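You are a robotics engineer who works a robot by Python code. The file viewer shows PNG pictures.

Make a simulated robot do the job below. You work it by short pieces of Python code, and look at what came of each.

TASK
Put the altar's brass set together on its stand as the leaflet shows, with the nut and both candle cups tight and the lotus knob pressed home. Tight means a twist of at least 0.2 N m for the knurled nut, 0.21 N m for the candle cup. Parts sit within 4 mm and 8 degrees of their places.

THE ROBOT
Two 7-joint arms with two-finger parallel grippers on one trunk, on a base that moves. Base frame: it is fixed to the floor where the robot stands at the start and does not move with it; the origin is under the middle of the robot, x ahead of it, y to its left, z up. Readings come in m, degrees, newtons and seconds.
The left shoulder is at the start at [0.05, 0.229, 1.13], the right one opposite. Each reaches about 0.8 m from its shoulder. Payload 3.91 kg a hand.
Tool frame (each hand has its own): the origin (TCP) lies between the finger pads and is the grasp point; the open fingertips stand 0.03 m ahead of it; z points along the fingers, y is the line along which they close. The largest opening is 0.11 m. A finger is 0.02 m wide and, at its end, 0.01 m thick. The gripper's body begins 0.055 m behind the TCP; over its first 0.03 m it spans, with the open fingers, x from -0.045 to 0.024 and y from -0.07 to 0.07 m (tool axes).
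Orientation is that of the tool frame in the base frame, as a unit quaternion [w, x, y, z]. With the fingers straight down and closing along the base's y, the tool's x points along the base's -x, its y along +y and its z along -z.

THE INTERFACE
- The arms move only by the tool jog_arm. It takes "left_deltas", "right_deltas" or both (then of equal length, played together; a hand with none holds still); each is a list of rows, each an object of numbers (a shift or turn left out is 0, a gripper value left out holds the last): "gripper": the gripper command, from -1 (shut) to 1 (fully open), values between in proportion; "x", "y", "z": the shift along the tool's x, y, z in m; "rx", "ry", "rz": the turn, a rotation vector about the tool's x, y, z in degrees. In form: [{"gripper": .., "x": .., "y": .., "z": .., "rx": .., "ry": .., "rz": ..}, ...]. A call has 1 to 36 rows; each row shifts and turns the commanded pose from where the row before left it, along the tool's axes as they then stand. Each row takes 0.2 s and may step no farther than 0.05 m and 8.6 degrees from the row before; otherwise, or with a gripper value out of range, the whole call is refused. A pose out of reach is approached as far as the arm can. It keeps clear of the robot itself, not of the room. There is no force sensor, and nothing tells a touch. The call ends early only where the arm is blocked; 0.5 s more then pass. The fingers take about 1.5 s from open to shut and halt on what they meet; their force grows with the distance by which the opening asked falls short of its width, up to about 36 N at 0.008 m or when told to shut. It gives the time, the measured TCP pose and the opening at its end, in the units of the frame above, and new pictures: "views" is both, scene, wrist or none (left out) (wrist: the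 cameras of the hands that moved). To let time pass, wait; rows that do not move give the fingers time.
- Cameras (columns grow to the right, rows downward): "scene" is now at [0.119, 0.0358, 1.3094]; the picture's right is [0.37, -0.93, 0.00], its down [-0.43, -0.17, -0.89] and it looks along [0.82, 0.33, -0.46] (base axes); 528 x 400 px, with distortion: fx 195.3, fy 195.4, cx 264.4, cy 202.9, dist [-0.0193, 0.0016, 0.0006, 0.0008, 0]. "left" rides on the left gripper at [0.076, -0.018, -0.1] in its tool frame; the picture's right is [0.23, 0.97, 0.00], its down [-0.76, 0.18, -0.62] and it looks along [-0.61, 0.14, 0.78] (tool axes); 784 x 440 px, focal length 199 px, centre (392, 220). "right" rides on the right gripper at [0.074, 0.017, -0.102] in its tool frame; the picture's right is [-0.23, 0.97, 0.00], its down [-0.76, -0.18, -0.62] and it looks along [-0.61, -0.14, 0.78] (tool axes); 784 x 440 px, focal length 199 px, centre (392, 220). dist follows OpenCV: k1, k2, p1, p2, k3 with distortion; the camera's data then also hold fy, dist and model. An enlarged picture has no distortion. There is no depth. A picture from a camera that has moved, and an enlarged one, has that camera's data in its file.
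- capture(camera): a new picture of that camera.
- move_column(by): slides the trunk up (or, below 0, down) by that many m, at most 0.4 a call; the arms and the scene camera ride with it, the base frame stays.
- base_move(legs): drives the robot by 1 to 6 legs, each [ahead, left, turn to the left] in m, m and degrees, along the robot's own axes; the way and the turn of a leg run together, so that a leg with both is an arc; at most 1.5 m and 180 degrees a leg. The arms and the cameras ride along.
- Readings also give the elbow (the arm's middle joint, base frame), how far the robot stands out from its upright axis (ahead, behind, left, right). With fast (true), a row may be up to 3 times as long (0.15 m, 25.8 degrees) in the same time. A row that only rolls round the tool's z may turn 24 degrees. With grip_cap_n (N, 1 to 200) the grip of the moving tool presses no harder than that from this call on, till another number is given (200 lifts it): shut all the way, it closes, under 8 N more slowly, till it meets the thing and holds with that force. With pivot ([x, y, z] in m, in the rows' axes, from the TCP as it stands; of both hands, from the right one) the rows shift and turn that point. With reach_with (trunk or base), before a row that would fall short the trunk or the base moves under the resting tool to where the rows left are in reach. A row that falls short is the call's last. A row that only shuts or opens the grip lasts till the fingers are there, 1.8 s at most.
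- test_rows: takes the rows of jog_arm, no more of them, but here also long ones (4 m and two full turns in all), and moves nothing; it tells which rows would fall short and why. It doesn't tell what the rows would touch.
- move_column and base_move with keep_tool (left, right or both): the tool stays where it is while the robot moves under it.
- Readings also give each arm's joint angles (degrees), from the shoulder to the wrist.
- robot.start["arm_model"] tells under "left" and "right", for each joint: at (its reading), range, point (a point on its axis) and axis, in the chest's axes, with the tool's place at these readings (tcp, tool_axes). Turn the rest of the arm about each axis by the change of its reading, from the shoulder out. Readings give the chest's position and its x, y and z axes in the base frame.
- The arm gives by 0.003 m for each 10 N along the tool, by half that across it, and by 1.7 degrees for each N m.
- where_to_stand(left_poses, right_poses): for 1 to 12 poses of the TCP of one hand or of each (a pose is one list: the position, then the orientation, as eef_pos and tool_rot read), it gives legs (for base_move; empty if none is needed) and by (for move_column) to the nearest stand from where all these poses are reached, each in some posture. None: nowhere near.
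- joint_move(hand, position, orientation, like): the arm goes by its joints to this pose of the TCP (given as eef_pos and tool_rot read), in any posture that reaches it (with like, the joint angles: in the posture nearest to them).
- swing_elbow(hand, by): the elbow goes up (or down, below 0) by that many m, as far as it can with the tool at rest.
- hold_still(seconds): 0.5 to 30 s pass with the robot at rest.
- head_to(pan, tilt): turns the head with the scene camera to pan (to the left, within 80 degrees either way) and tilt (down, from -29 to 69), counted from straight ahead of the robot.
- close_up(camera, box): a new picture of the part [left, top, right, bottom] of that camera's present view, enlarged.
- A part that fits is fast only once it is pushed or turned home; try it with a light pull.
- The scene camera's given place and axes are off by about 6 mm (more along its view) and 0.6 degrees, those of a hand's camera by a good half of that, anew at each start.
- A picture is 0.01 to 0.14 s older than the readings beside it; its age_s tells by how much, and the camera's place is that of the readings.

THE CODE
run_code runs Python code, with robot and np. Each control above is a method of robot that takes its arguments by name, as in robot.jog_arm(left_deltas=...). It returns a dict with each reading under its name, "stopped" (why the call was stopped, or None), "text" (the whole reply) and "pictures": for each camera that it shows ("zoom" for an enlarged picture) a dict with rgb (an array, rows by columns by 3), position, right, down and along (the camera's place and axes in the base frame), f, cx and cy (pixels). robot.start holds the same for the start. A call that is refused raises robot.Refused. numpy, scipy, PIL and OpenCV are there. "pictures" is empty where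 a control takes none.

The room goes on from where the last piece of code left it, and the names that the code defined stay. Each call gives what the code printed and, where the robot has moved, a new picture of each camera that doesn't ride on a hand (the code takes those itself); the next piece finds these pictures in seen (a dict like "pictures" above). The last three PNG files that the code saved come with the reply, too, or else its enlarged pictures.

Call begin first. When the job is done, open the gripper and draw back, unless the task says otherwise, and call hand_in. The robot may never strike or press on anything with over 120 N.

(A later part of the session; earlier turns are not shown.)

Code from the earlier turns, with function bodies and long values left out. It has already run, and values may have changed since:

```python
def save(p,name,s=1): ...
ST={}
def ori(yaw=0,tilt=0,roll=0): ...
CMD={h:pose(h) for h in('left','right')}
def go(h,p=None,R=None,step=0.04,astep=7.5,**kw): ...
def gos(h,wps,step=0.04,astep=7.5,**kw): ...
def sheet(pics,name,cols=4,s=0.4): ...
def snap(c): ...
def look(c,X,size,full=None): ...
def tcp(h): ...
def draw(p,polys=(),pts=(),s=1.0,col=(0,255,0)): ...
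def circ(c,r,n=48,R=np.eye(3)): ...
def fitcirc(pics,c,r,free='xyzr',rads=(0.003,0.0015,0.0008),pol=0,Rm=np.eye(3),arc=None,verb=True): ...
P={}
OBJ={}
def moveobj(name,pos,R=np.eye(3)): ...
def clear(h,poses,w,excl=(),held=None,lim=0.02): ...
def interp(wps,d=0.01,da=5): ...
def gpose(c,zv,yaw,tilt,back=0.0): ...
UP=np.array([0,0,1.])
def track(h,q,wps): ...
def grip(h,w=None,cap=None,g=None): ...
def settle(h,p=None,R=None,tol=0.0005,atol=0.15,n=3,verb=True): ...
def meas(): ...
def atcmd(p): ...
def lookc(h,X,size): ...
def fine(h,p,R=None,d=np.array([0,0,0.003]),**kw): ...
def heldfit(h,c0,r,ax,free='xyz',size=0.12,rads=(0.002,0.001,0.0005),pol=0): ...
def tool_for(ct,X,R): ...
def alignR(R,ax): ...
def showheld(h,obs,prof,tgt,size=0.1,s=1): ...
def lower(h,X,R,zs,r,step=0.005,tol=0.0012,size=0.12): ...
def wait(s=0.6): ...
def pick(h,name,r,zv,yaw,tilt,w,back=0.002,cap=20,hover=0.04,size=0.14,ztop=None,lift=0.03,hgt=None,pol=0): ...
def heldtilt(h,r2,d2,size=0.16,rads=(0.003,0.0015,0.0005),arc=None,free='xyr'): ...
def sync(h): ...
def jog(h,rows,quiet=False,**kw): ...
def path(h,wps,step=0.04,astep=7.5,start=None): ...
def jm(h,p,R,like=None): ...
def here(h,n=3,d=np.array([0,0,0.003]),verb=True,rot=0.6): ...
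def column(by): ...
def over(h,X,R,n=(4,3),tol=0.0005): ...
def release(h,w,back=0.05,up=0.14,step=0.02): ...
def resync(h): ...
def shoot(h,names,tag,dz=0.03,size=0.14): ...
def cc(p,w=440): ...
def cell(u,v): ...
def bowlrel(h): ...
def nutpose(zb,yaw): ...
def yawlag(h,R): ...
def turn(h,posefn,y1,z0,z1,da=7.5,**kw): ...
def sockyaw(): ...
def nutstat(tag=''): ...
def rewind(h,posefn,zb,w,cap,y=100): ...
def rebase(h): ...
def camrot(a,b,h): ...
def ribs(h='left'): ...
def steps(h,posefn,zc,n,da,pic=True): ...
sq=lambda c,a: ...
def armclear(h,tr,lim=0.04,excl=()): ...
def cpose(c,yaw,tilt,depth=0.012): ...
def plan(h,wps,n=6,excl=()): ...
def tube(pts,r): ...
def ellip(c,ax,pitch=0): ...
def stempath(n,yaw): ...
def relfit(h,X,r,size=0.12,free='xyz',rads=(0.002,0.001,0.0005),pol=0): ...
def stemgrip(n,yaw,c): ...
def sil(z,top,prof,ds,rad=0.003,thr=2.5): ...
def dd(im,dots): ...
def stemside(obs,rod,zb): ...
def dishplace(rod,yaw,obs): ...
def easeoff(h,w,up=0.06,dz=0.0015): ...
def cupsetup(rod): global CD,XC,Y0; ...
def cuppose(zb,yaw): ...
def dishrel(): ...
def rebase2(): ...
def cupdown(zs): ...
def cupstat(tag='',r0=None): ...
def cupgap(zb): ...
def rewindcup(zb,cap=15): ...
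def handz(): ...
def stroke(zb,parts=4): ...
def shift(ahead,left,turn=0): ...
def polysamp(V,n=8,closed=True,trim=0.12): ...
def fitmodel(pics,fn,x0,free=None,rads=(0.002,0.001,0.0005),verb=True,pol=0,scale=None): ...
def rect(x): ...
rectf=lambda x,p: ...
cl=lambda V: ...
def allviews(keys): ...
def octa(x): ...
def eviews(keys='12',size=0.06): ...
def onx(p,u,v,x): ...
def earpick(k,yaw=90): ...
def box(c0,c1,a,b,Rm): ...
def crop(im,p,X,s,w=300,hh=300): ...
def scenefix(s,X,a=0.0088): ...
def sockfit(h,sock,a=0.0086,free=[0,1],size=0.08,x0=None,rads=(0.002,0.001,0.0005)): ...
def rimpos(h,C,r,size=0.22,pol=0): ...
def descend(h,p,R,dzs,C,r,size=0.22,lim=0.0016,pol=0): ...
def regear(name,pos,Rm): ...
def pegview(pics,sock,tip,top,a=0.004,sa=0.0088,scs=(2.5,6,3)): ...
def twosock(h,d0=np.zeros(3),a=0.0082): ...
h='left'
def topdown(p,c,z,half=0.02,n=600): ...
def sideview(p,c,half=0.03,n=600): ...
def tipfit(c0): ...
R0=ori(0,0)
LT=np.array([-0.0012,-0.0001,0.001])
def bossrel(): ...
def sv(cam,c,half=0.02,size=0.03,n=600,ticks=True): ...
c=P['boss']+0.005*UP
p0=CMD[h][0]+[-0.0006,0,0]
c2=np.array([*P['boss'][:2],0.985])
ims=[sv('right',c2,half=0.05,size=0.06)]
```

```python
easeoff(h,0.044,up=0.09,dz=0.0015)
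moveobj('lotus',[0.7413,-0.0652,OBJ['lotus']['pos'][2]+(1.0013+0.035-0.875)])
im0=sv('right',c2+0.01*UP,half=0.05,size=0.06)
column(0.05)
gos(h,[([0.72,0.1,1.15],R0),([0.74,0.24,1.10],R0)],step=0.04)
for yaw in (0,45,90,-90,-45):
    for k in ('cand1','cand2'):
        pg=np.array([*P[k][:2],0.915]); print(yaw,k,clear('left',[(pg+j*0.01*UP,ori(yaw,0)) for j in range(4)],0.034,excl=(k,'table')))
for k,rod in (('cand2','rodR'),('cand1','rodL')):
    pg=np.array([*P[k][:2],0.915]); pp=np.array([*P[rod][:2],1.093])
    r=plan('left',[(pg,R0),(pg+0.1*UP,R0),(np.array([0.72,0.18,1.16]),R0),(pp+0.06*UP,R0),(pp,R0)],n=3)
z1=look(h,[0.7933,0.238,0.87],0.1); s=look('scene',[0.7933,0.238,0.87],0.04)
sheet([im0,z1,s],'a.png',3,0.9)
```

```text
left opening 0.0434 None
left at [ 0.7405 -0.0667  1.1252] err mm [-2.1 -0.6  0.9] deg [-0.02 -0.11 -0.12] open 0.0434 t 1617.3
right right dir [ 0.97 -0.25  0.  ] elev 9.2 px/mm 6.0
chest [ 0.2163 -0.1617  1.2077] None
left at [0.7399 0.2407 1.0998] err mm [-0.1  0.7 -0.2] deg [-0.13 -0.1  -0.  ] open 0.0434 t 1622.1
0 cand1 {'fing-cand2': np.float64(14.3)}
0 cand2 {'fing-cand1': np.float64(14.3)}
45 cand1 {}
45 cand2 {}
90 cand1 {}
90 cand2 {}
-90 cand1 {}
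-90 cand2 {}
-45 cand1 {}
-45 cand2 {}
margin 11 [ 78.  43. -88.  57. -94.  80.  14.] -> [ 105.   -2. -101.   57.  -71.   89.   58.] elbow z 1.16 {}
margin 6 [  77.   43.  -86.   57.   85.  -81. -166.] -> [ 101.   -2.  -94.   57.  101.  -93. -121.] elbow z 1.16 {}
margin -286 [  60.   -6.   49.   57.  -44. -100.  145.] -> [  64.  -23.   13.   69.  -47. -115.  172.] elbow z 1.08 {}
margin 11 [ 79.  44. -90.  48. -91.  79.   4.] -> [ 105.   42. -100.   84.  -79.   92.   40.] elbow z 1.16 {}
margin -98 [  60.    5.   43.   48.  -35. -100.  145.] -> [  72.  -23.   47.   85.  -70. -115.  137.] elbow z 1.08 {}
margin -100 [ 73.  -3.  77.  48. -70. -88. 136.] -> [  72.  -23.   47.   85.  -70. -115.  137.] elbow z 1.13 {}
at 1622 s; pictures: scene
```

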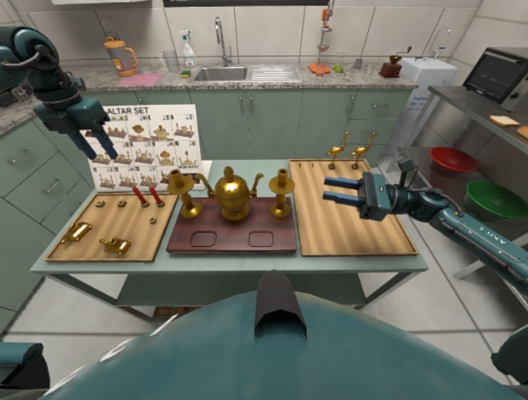

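```python
sheet([im0,z1,s],'b.png',3,0.8)
RC=ori(45,0); c=P['cand2'].copy(); grip(h,0.034)
go(h,[c[0],c[1],1.0],RC,step=0.03); resync(h); go(h,[c[0],c[1],0.965],RC,step=0.02); here(h,3)
z=lookc(h,[c[0],c[1],0.88],0.1)
pol=[circ([c[0],c[1],zz],r) for zz,r in ((0.923,0.001),(0.911,0.008),(0.84,0.008),(0.84,0.0135),(0.826,0.0135))]
s=look('scene',[c[0],c[1],0.87],0.04)
sheet([draw(z,pol),draw(s,pol),z,sideview(s,np.array([c[0],c[1],0.875]),0.055,440)],'a.png',2,1.2)
```

```text
left opening 0.0344 None
left at [0.7925 0.209  0.9995] err mm [-1.  -1.7 -0.5] deg [-0.03  0.11  0.3 ] open 0.0344 t 1624.3
left jm [0.7938 0.2111 1.0104] [0.3 0.4 0.4] [-0.11 -0.03  0.05] [90.2, 45.3, -93.0, 60.8, -88.4, 87.6, 60.7] None t 1625.0
left at [0.7942 0.2126 0.9633] err mm [ 0.7  2.  -1.7] deg [-0.11 -0.03  0.05] open 0.0344 t 1626.0
  bias [ 0.9  1.6 -0.5] [-0.09  0.01  0.04] sd [0.2 1.  0.7]
at 1630 s; pictures: scene, b.png, a.png
```

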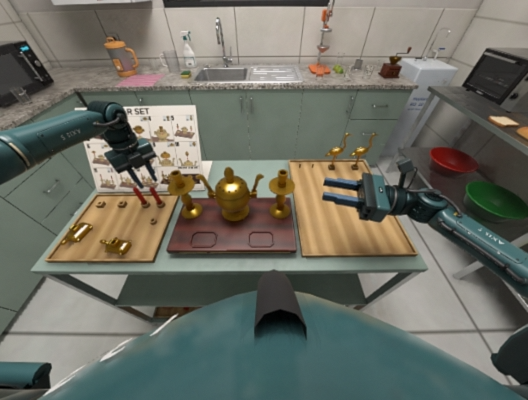

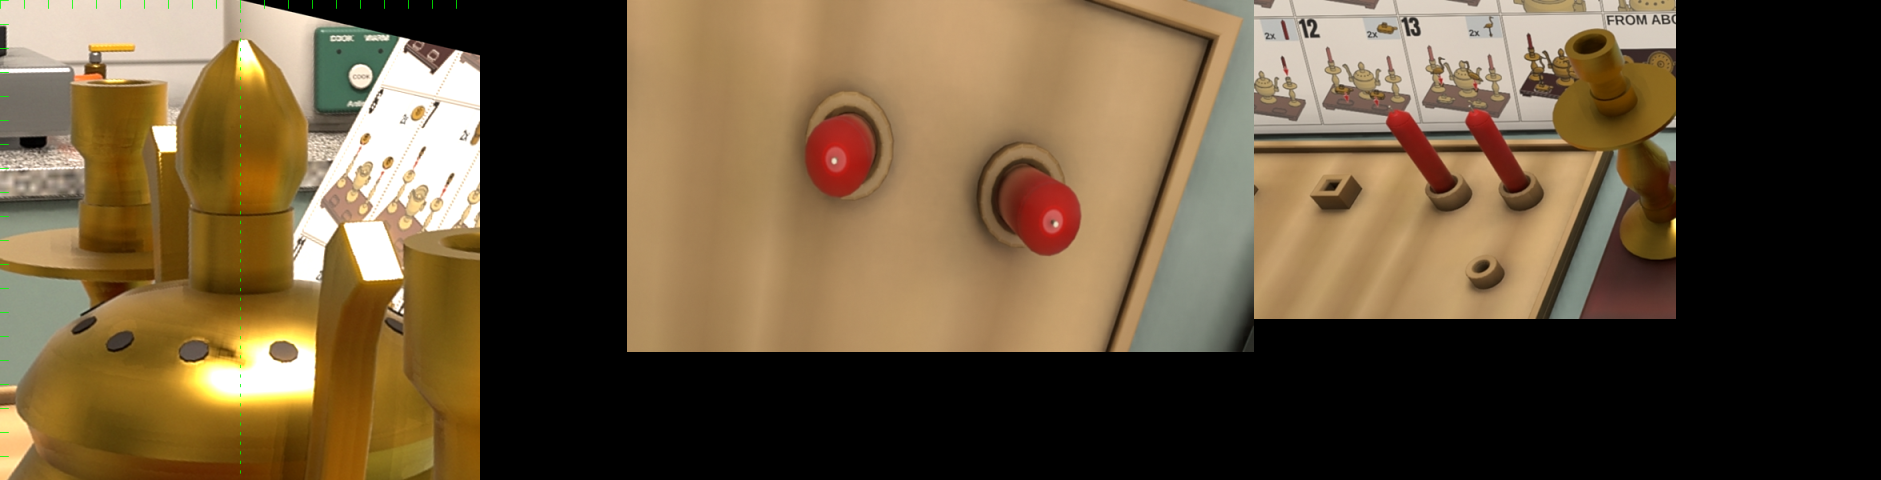

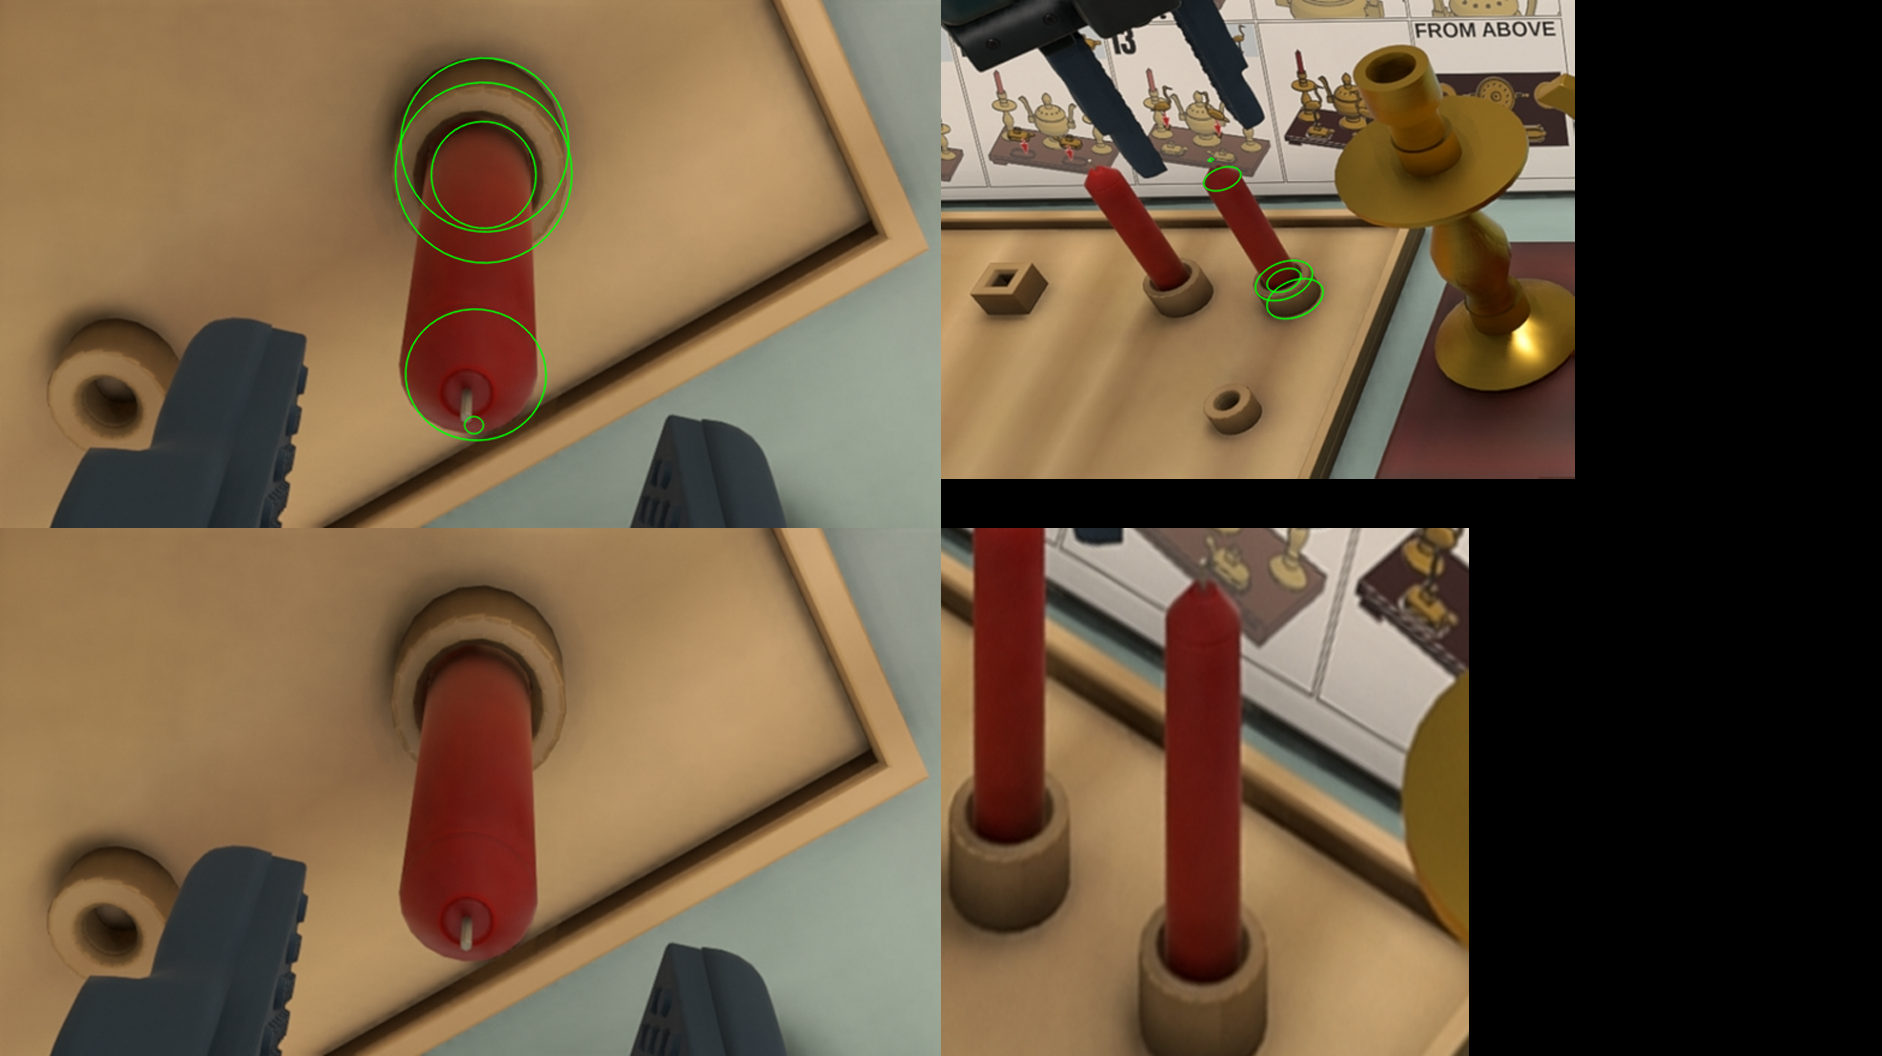

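```python
def cylsil(a,b,r,p,n=14):
    ax=(b-a)/np.linalg.norm(b-a); pts=[];tg=[]
    v=p['position']-a; v=v-(v@ax)*ax; D=np.linalg.norm(v); v/=D; w=np.cross(ax,v); cs=r/D; sn=np.sqrt(1-cs*cs)
    for sg in(1,-1):
        for t in np.linspace(0,1,n): pts.append(a+(b-a)*t+r*(cs*v+sg*sn*w)); tg.append(ax)
    return np.array(pts),np.array(tg)
def candpick(k):
    c=P[k].copy(); top=np.array([c[0],c[1],0.917])
    z=lookc(h,top,0.08); c1,r=fitcirc([z],top,0.003,free='xy',rads=(0.002,0.001,0.0005)); im0=draw(z,[circ(c1,r)])
    go(h,[c1[0],c1[1],0.935],RC,step=0.012,quiet=True); wait()
    z=lookc(h,top,0.08); c1,r=fitcirc([z],c1,0.003,free='xy',rads=(0.002,0.001,0.0005))
    go(h,[c1[0],c1[1],0.905],RC,step=0.01); wait()
    z=look(h,top-0.03*UP,0.16); t,Rt=z['tcp']; c2,r=fitcirc([z],t+0.012*UP,0.003,free='xy',rads=(0.002,0.001,0.0005)); print('top in tool',np.round(Rt.T@(c2-t)*1000,2)); im1=draw(z,[circ(c2,r)])
    return [im0,im1]
ims=candpick('cand2')
grip(h,g=-1,cap=14); wait(); ims.append(look(h,CMD[h][0]-0.02*UP,0.16))
p,R=CMD[h]; go(h,p+0.02*UP,step=0.005); go(h,p+0.07*UP,step=0.012); wait(); ims.append(look(h,CMD[h][0]-0.02*UP,0.16))
sheet(ims,'a.png',2,1)
```

```text
circ [0.7943 0.2093 0.917 ] dia 6.0 med 0.15 n 45
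circ [0.7956 0.2087 0.917 ] dia 6.0 med 0.17 n 40
left at [0.7948 0.2078 0.9058] err mm [-0.8 -1.   0.8] deg [-0.03  0.11  0.05] open 0.0344 t 1632.3
circ [0.796  0.2086 0.9174] dia 6.0 med 0.12 n 24
top in tool [  0.65  -0.54 -12.  ]
left opening 0.0151 None
left at [0.7955 0.2065 0.9269] err mm [-0.  -2.3  1.9] deg [-0.03  0.11  0.05] open 0.015 t 1636.1
left at [0.7941 0.2067 0.9755] err mm [-1.4 -2.   0.5] deg [-0.03  0.11  0.05] open 0.015 t 1637.6
at 1638 s; pictures: scene, a.png
```

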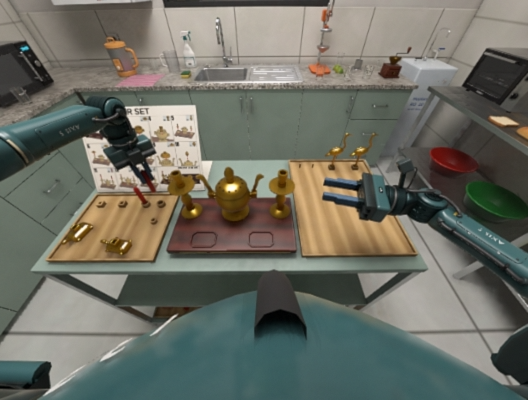

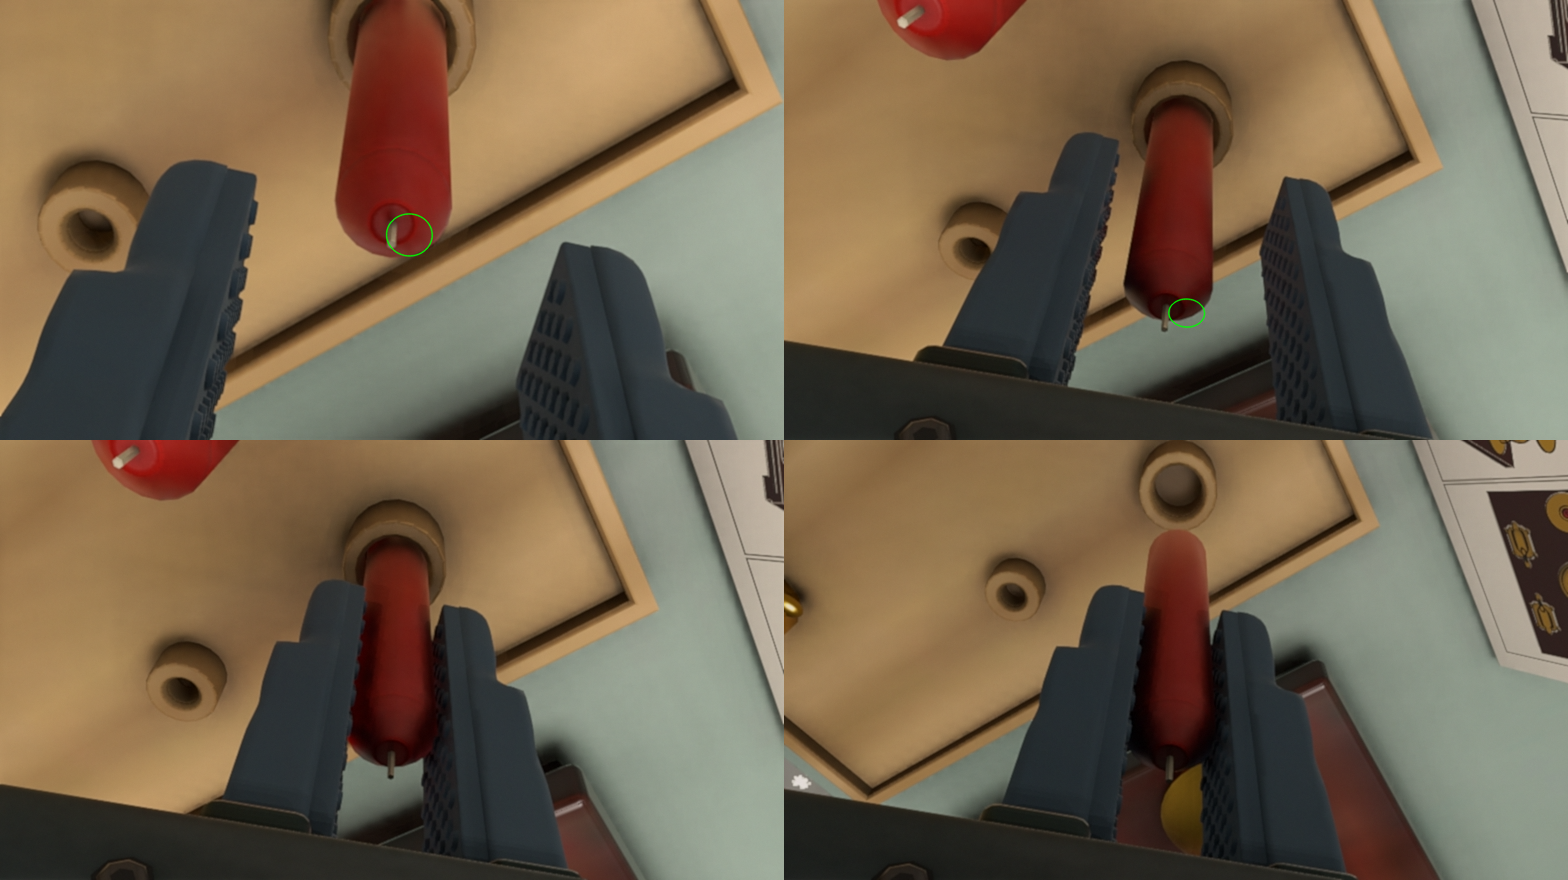

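```python
CUP={'R':np.array([0.7414,-0.2111,1.0187]),'L':np.array([0.7424,0.081,1.0187])}
gos(h,[([0.79,0.21,1.06],RC),([0.76,0.19,1.16],ori(20,0)),([0.735,-0.05,1.16],R0),([0.7414,-0.2111,1.15],R0)],step=0.03); resync(h)
go(h,[0.7414,-0.2111,1.112],R0,step=0.012); wait()
c=CUP['R']+0.03*UP
sheet([sv('scene',c,half=0.05,size=0.05,n=800),sv('right',c,half=0.05,size=0.1,n=800)],'a.png',2,1.1); save(look(h,CUP['R'],0.1),'b.png',1)
```

```text
left at [ 0.7404 -0.2105  1.1512] err mm [-1.   0.6  1.2] deg [ 0.1  -0.13  0.34] open 0.015 t 1643.0
left jm [ 0.7418 -0.2114  1.1595] [ 0.4 -0.3 -0.5] [ 0.11 -0.02  0.22] [103.8, -4.0, -85.3, 51.4, -81.5, 101.5, 57.2] None t 1643.6
left at [ 0.7407 -0.2119  1.1125] err mm [-0.7 -0.8  0.5] deg [ 0.1  -0.13  0.34] open 0.015 t 1644.8
scene right dir [-0.13 -0.99  0.  ] elev 36.6 px/mm 8.0
right right dir [ 0.92 -0.39  0.  ] elev 13.4 px/mm 8.0
at 1645 s; pictures: scene, a.png, b.png
```

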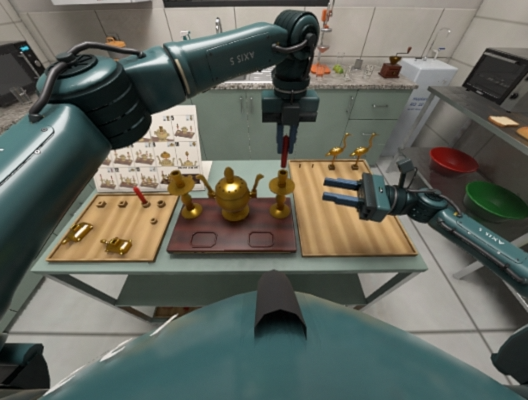

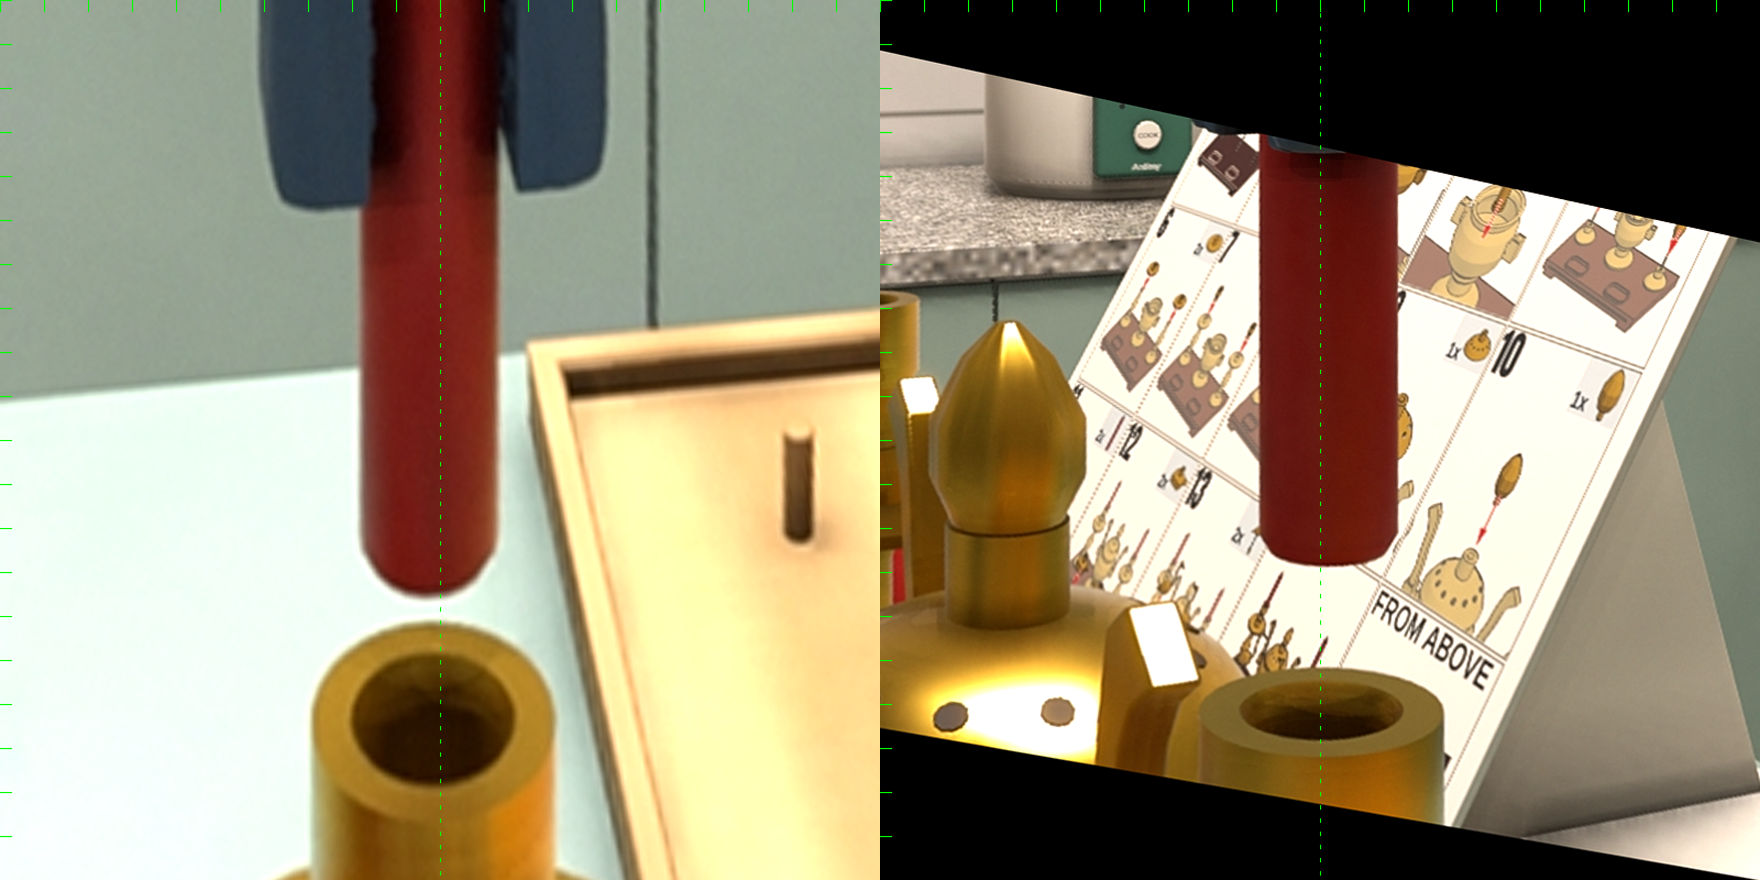

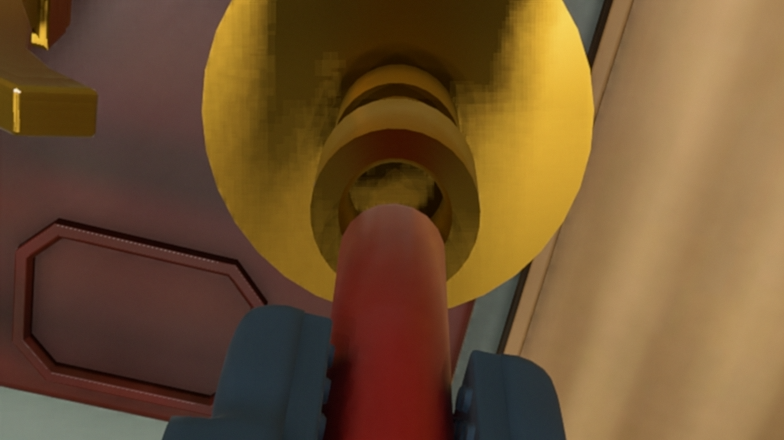

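```python
p0=CMD[h][0]+[-0.0011,-0.0003,-0.018]
DR=np.array([0.7416,-0.2105,0.970])
dz,im=descend(h,p0,R0,[0.008,0.002,-0.002,-0.005,-0.008,-0.0105,-0.013,-0.015,-0.017,-0.019,-0.021],DR,0.0378,size=0.16)
sheet([sv('scene',c,half=0.05,size=0.05,n=600),sv('right',c,half=0.05,size=0.1,n=600),im],'a.png',3,0.8)
```

```text
dz 8.0 seen-cmd [0.53 0.59 1.37] read-cmd [-0.9 -0.6  1.2]
dz 2.0 seen-cmd [1.52 0.31 0.8 ] read-cmd [ 0.5 -0.   0.9]
dz -2.0 seen-cmd [1.53 0.4  0.29] read-cmd [ 0.7 -0.3  1.3]
dz -5.0 seen-cmd [0.97 0.36 0.64] read-cmd [-0.   0.2  0.5]
dz -8.0 seen-cmd [0.98 0.19 0.58] read-cmd [-1.1 -0.5 -0.6]
dz -10.5 seen-cmd [0.93 1.03 0.19] read-cmd [-0.6 -0.7 -0.2]
dz -13.0 seen-cmd [0.9  0.94 0.56] read-cmd [0.8 0.1 0.7]
dz -15.0 seen-cmd [0.79 0.93 0.47] read-cmd [-1.   0.  -0.5]
dz -17.0 seen-cmd [0.73 0.96 2.21] read-cmd [-1.2 -0.1  1.3]
dz -19.0 seen-cmd [0.76 0.97 4.15] read-cmd [-1.3 -0.   3.2]
scene right dir [-0.13 -0.99  0.  ] elev 36.6 px/mm 6.0
right right dir [ 0.92 -0.39  0.  ] elev 13.4 px/mm 6.0
at 1657 s; pictures: scene, a.png
```

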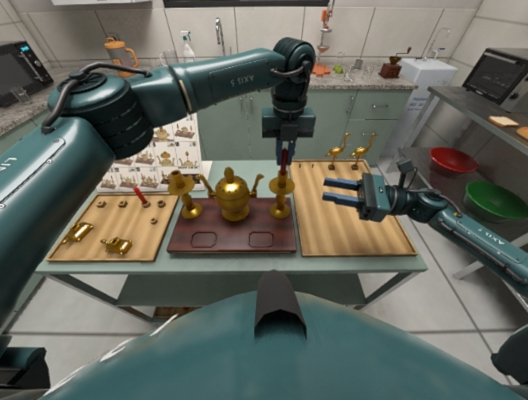

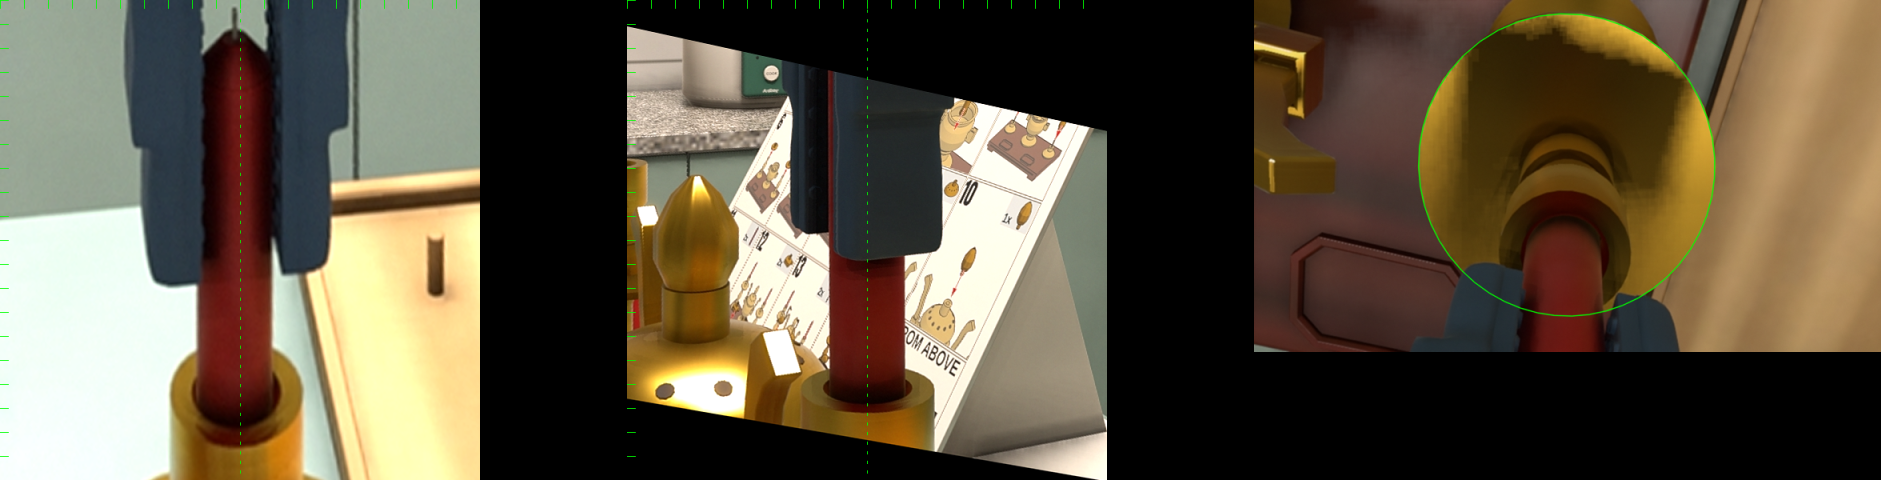

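```python
easeoff(h,0.034,up=0.085,dz=0.003)
moveobj('cand2',[0.7414,-0.2111,OBJ['cand2']['pos'][2]+(1.0034-0.828)])
imA=sv('scene',c+0.01*UP,half=0.06,size=0.05,n=500)
c=P['cand1'].copy()
gos(h,[([0.735,-0.05,1.16],R0),([0.76,0.2,1.14],ori(20,0)),([c[0],c[1],1.0],RC)],step=0.035); resync(h)
go(h,[c[0],c[1],0.965],RC,step=0.02); wait()
def candfit(z,c):
    # the wick's tip gives the place along the view, the outline across it
    x=fitmodel([z],lambda x,p:cylsil(np.array([x[0],x[1],0.86]),np.array([x[0],x[1],0.903]),0.0078,p),[c[0],c[1]],verb=False,rads=(0.003,0.001,0.0005))
    d=np.r_[x,0]-z['position']; d[2]=0; d/=np.linalg.norm(d); w=np.cross(d,UP); c1=np.array([c[0],c[1],0.84]); c1+=w*((np.r_[x,0.84]-c1)@w)
    c2,r=fitcirc([z],c1,0.013,free='xy',rads=(0.0015,0.0008,0.0005),arc=(0.1,1.1),verb=False); print(x,c1,c2)
    return c1,c2,draw(z,[circ(c2,0.013),circ([*c1[:2],0.909],0.0078),circ([*c1[:2],0.917],0.003),circ([*c1[:2],0.923],0.0006)])
z=lookc(h,[c[0],c[1],0.88],0.1); c1,c2,im=candfit(z,c); sheet([imA,im],'a.png',2,1.2)
```

```text
left opening 0.0339 None
left at [ 0.7399 -0.2123  1.1615] err mm [-0.4 -0.9  1.5] deg [ 0.11 -0.02  0.22] open 0.0339 t 1660.8
scene right dir [-0.13 -0.99  0.  ] elev 35.7 px/mm 4.166666666666667
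left at [0.7941 0.2652 1.0012] err mm [ 0.9 -0.6  1.2] deg [-0.28  0.17 -0.05] open 0.0339 t 1665.5
left jm [0.7927 0.2653 1.0099] [-0.5 -0.4 -0.1] [-0.25  0.06 -0.11] [88.3, 46.8, -89.6, 52.9, -90.2, 88.7, 51.1] None t 1666.8
left at [0.7935 0.2655 0.9666] err mm [ 0.3 -0.3  1.6] deg [-0.25  0.06 -0.11] open 0.0339 t 1668.4
[0.7937 0.2647] [0.794  0.2652 0.84  ] [0.7935 0.2642 0.84  ]
at 1669 s; pictures: scene, a.png
```

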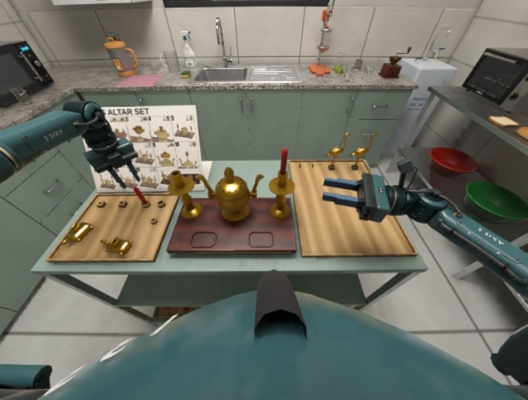

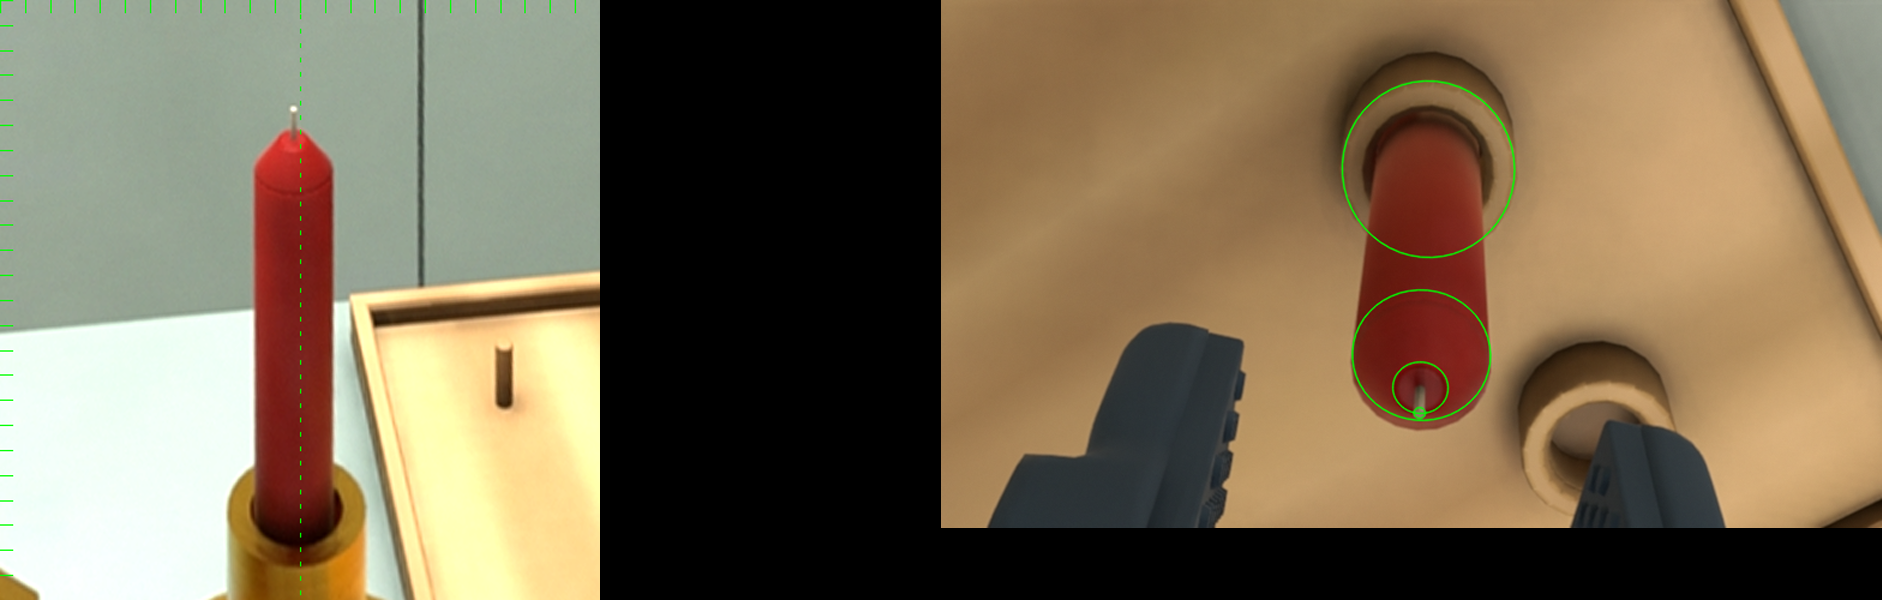

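```python
go(h,[0.7938,0.2648,0.905],RC,step=0.012); wait()
z=lookc(h,[c[0],c[1],0.88],0.16); c1,c2,im0=candfit(z,np.array([0.7938,0.2648]))
grip(h,g=-1,cap=14); wait()
p,R=CMD[h]; go(h,p+0.02*UP,step=0.005); go(h,p+0.07*UP,step=0.012); wait(); im1=look(h,CMD[h][0]-0.02*UP,0.16)
gos(h,[([0.785,0.26,1.06],RC),([0.76,0.2,1.14],ori(20,0)),([0.7424,0.081,1.14],R0)],step=0.03); resync(h)
go(h,[0.7424,0.081,1.112],R0,step=0.012); wait()
c=CUP['L']+0.03*UP
sheet([sv('scene',c,half=0.05,size=0.04,n=800),sv('right',c,half=0.05,size=0.04,n=800)],'a.png',2,1.1); sheet([im0,im1,look(h,CUP['L'],0.1)],'b.png',3,0.8)
```

```text
left at [0.7939 0.265  0.9043] err mm [ 0.1  0.2 -0.7] deg [-0.25  0.06 -0.11] open 0.0339 t 1670.7
[0.7937 0.2636] [0.7943 0.2645 0.84  ] [0.7949 0.2652 0.84  ]
left opening 0.0151 None
left at [0.7953 0.2645 0.9245] err mm [ 1.5 -0.3 -0.5] deg [-0.36  0.03 -0.11] open 0.0151 t 1674.4
left at [0.7938 0.2664 0.9741] err mm [-0.   1.6 -0.9] deg [-0.36  0.03 -0.11] open 0.0151 t 1675.8
left at [0.7429 0.0828 1.1402] err mm [0.5 1.8 0.2] deg [-0.34  0.05 -0.12] open 0.0151 t 1679.3
left jm [0.7429 0.0798 1.1489] [ 0.5 -1.2 -1.1] [ 0.11 -0.02 -0.  ] [99.9, 40.8, -82.0, 80.1, -85.0, 105.5, 40.7] None t 1679.9
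left at [0.7417 0.081  1.1125] err mm [-0.7 -0.   0.5] deg [ 0.11 -0.02 -0.  ] open 0.0151 t 1681.2
scene right dir [ 0.5  -0.87  0.  ] elev 33.0 px/mm 8.0
right right dir [ 0.98 -0.18  0.  ] elev 6.3 px/mm 8.0
at 1682 s; pictures: scene, a.png, b.png
```

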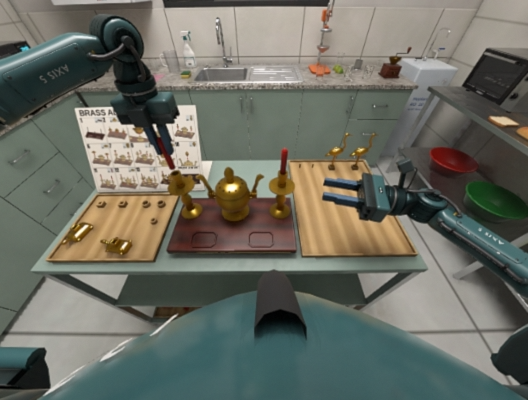

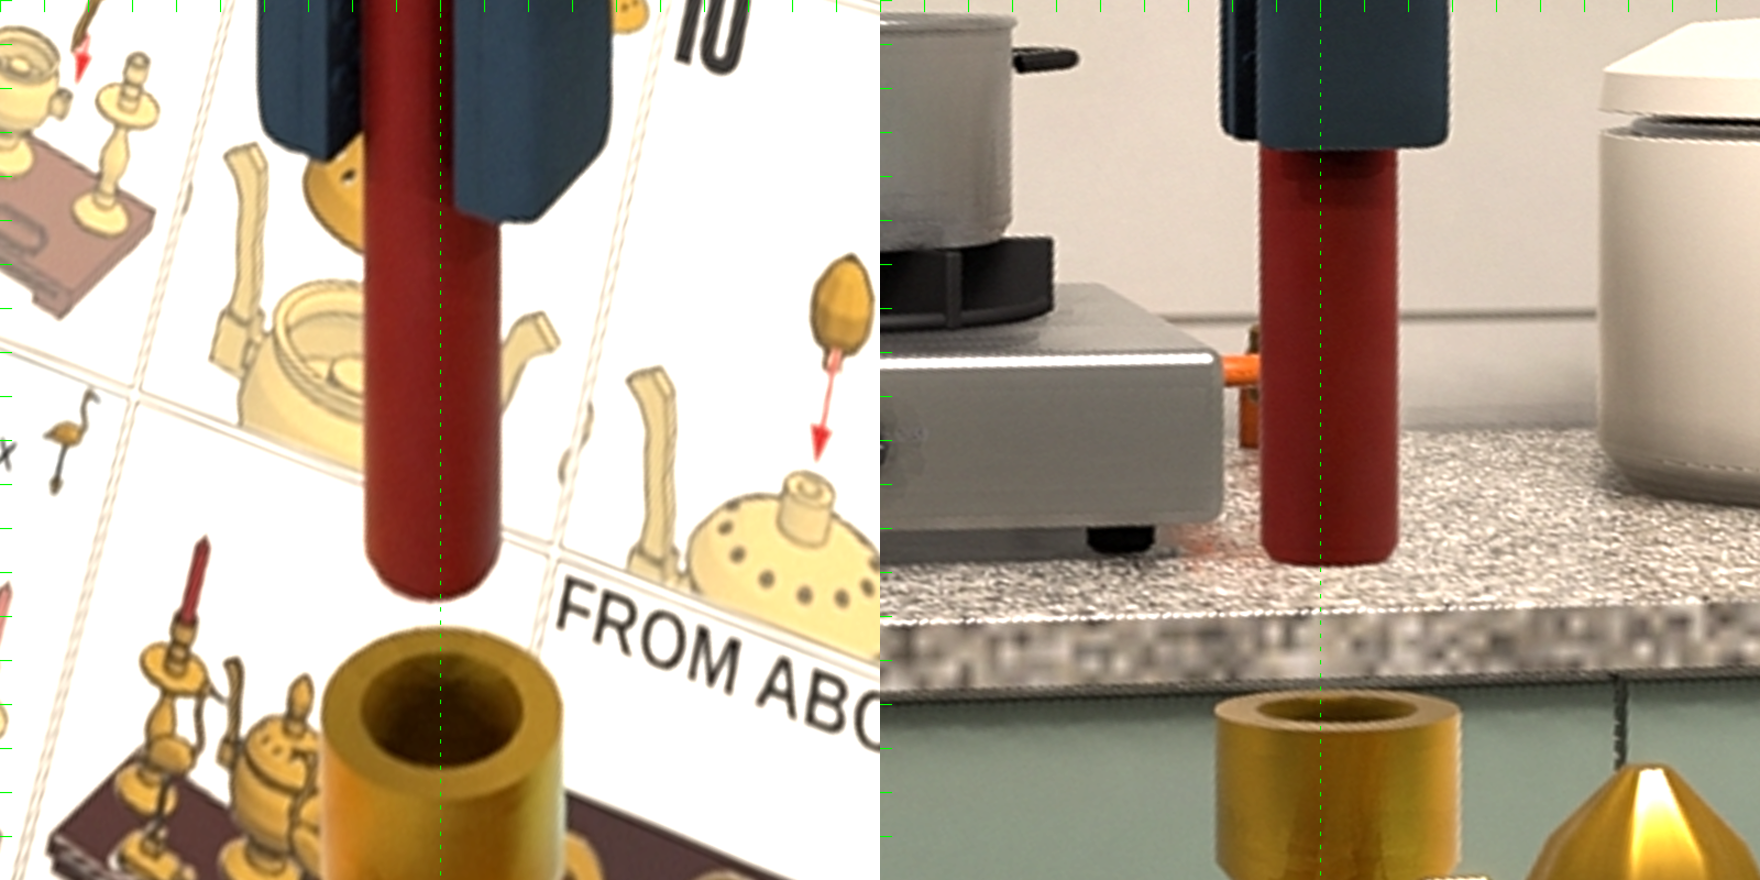

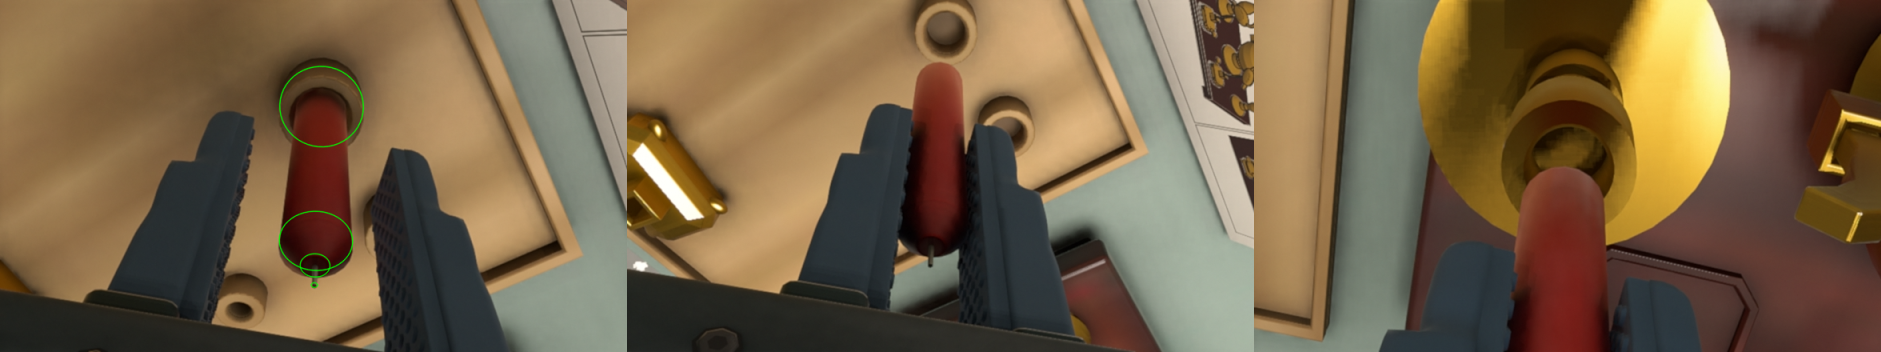

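```python
p0=CMD[h][0]+[0.0009,-0.0006,-0.0173]
DL=np.array([0.7424,0.081,0.970])
dz,im=descend(h,p0,R0,[0.008,0.002,-0.002,-0.005,-0.008,-0.0105,-0.013,-0.015,-0.017,-0.019,-0.021],DL,0.0378,size=0.16)
sheet([sv('scene',c,half=0.05,size=0.05,n=600),sv('right',c,half=0.05,size=0.05,n=600),im],'a.png',3,0.8)
```

```text
dz 8.0 seen-cmd [-0.86  1.3   1.49] read-cmd [-0.9  0.3  1.4]
dz 2.0 seen-cmd [-0.78  1.36  2.25] read-cmd [-1.1  1.   1. ]
dz -2.0 seen-cmd [-0.8   0.35  1.03] read-cmd [-0.4 -1.3  1.3]
dz -5.0 seen-cmd [-0.68  0.38  1.57] read-cmd [-0.1 -1.   1.8]
dz -8.0 seen-cmd [-0.84  0.56  1.2 ] read-cmd [-0.5 -1.5  0.9]
dz -10.5 seen-cmd [-0.95  0.53  1.21] read-cmd [-1.1 -0.5  0.4]
dz -13.0 seen-cmd [-0.71  0.4   0.48] read-cmd [ 0.6 -0.9 -0.6]
dz -15.0 seen-cmd [-0.75  0.55  1.39] read-cmd [-0.6 -1.2  1.3]
dz -17.0 seen-cmd [-0.75  0.7   2.04] read-cmd [-0.7 -0.   1.7]
dz -19.0 seen-cmd [-0.87  0.7   4.  ] read-cmd [-0.7  0.1  3.7]
scene right dir [ 0.5  -0.87  0.  ] elev 32.9 px/mm 6.0
right right dir [ 0.98 -0.18  0.  ] elev 6.3 px/mm 6.0
at 1694 s; pictures: scene, a.png
```

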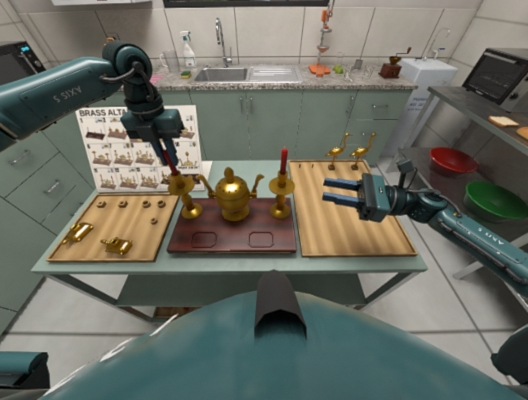

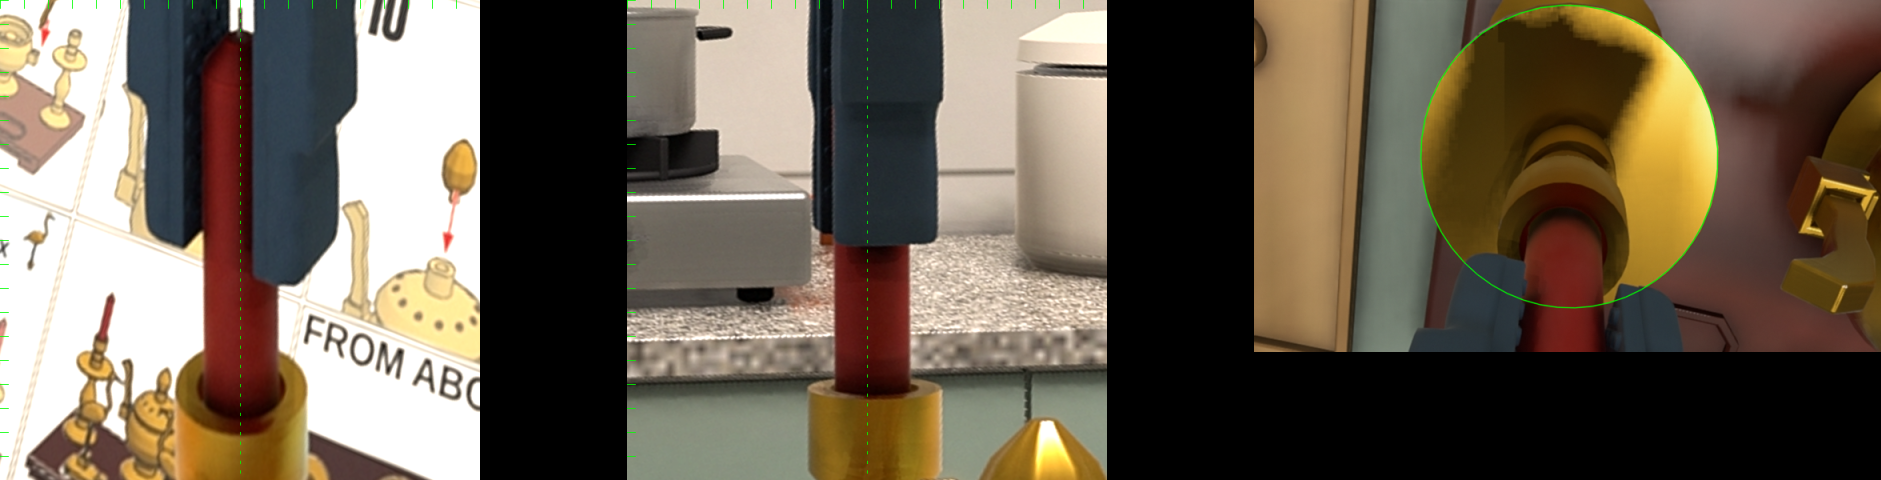

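```python
easeoff(h,0.034,up=0.085,dz=0.003)
moveobj('cand1',[0.7424,0.081,OBJ['cand1']['pos'][2]+(1.0034-0.828)])
TV={'1':[],'2':[]}; ttg={'1':np.array([0.69,0.435,0.845]),'2':np.array([0.625,0.272,0.845])}
def tviews(keys='12',size=0.1):
    f=snap('left')
    for k in keys:
        try: TV[k].append(look('left',ttg[k],size,f))
        except Exception as e: print(k,e)
gos(h,[([0.70,0.25,1.16],R0)],step=0.04)
gos('right',[([0.64,-0.42,1.08],ori(75,88))],step=0.04)
column(-0.05)
grip(h,0.07)
go(h,[0.60,0.30,0.98],ori(0,10),step=0.04); resync(h); wait(); tviews()
go(h,[0.64,0.40,0.96],ori(0,25),step=0.04); wait(); tviews()
go(h,[0.66,0.37,0.96],ori(80,0),step=0.04); wait(); tviews()
go(h,[0.66,0.33,0.96],ori(-80,0),step=0.04); wait(); tviews()
sheet(TV['1'],'a.png',2,1.2); sheet(TV['2'],'b.png',2,1.2)
```

```text
left opening 0.034 None
left at [0.7419 0.0802 1.1621] err mm [-1.4 -0.2  1.4] deg [ 0.1  -0.13 -0.  ] open 0.034 t 1697.2
left at [0.6994 0.2513 1.1599] err mm [-0.6  1.3 -0.1] deg [-0.11  0.02 -0.  ] open 0.034 t 1699.2
right at [ 0.6405 -0.419   1.0807] err mm [0.5 1.  0.7] deg [ 0.04 -0.28 -0.13] open 0.0395 t 1700.3
chest [ 0.2165 -0.1635  1.1596] None
left opening 0.0697 None
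left at [0.6001 0.3012 0.9797] err mm [ 0.1  1.2 -0.3] deg [-0.21 -0.06  0.04] open 0.0697 t 1704.3
left jm [0.6002 0.3007 0.9906] [0.2 0.7 0.6] [-0.21 -0.06  0.04] [91.7, 92.1, -88.4, 110.4, -92.0, 83.5, 18.7] None t 1705.3
left at [0.6395 0.4002 0.9623] err mm [-0.5  0.2  2.3] deg [-0.09  0.17 -0.34] open 0.0697 t 1707.0
left at [0.6615 0.3704 0.9593] err mm [ 1.5  0.4 -0.7] deg [ 0.06 -0.1  -0.15] open 0.0697 t 1710.4
left at [0.6593 0.3307 0.9599] err mm [-0.7  0.7 -0.1] deg [0.25 0.07 0.11] open 0.0697 t 1716.2
at 1717 s; pictures: scene, a.png, b.png
```

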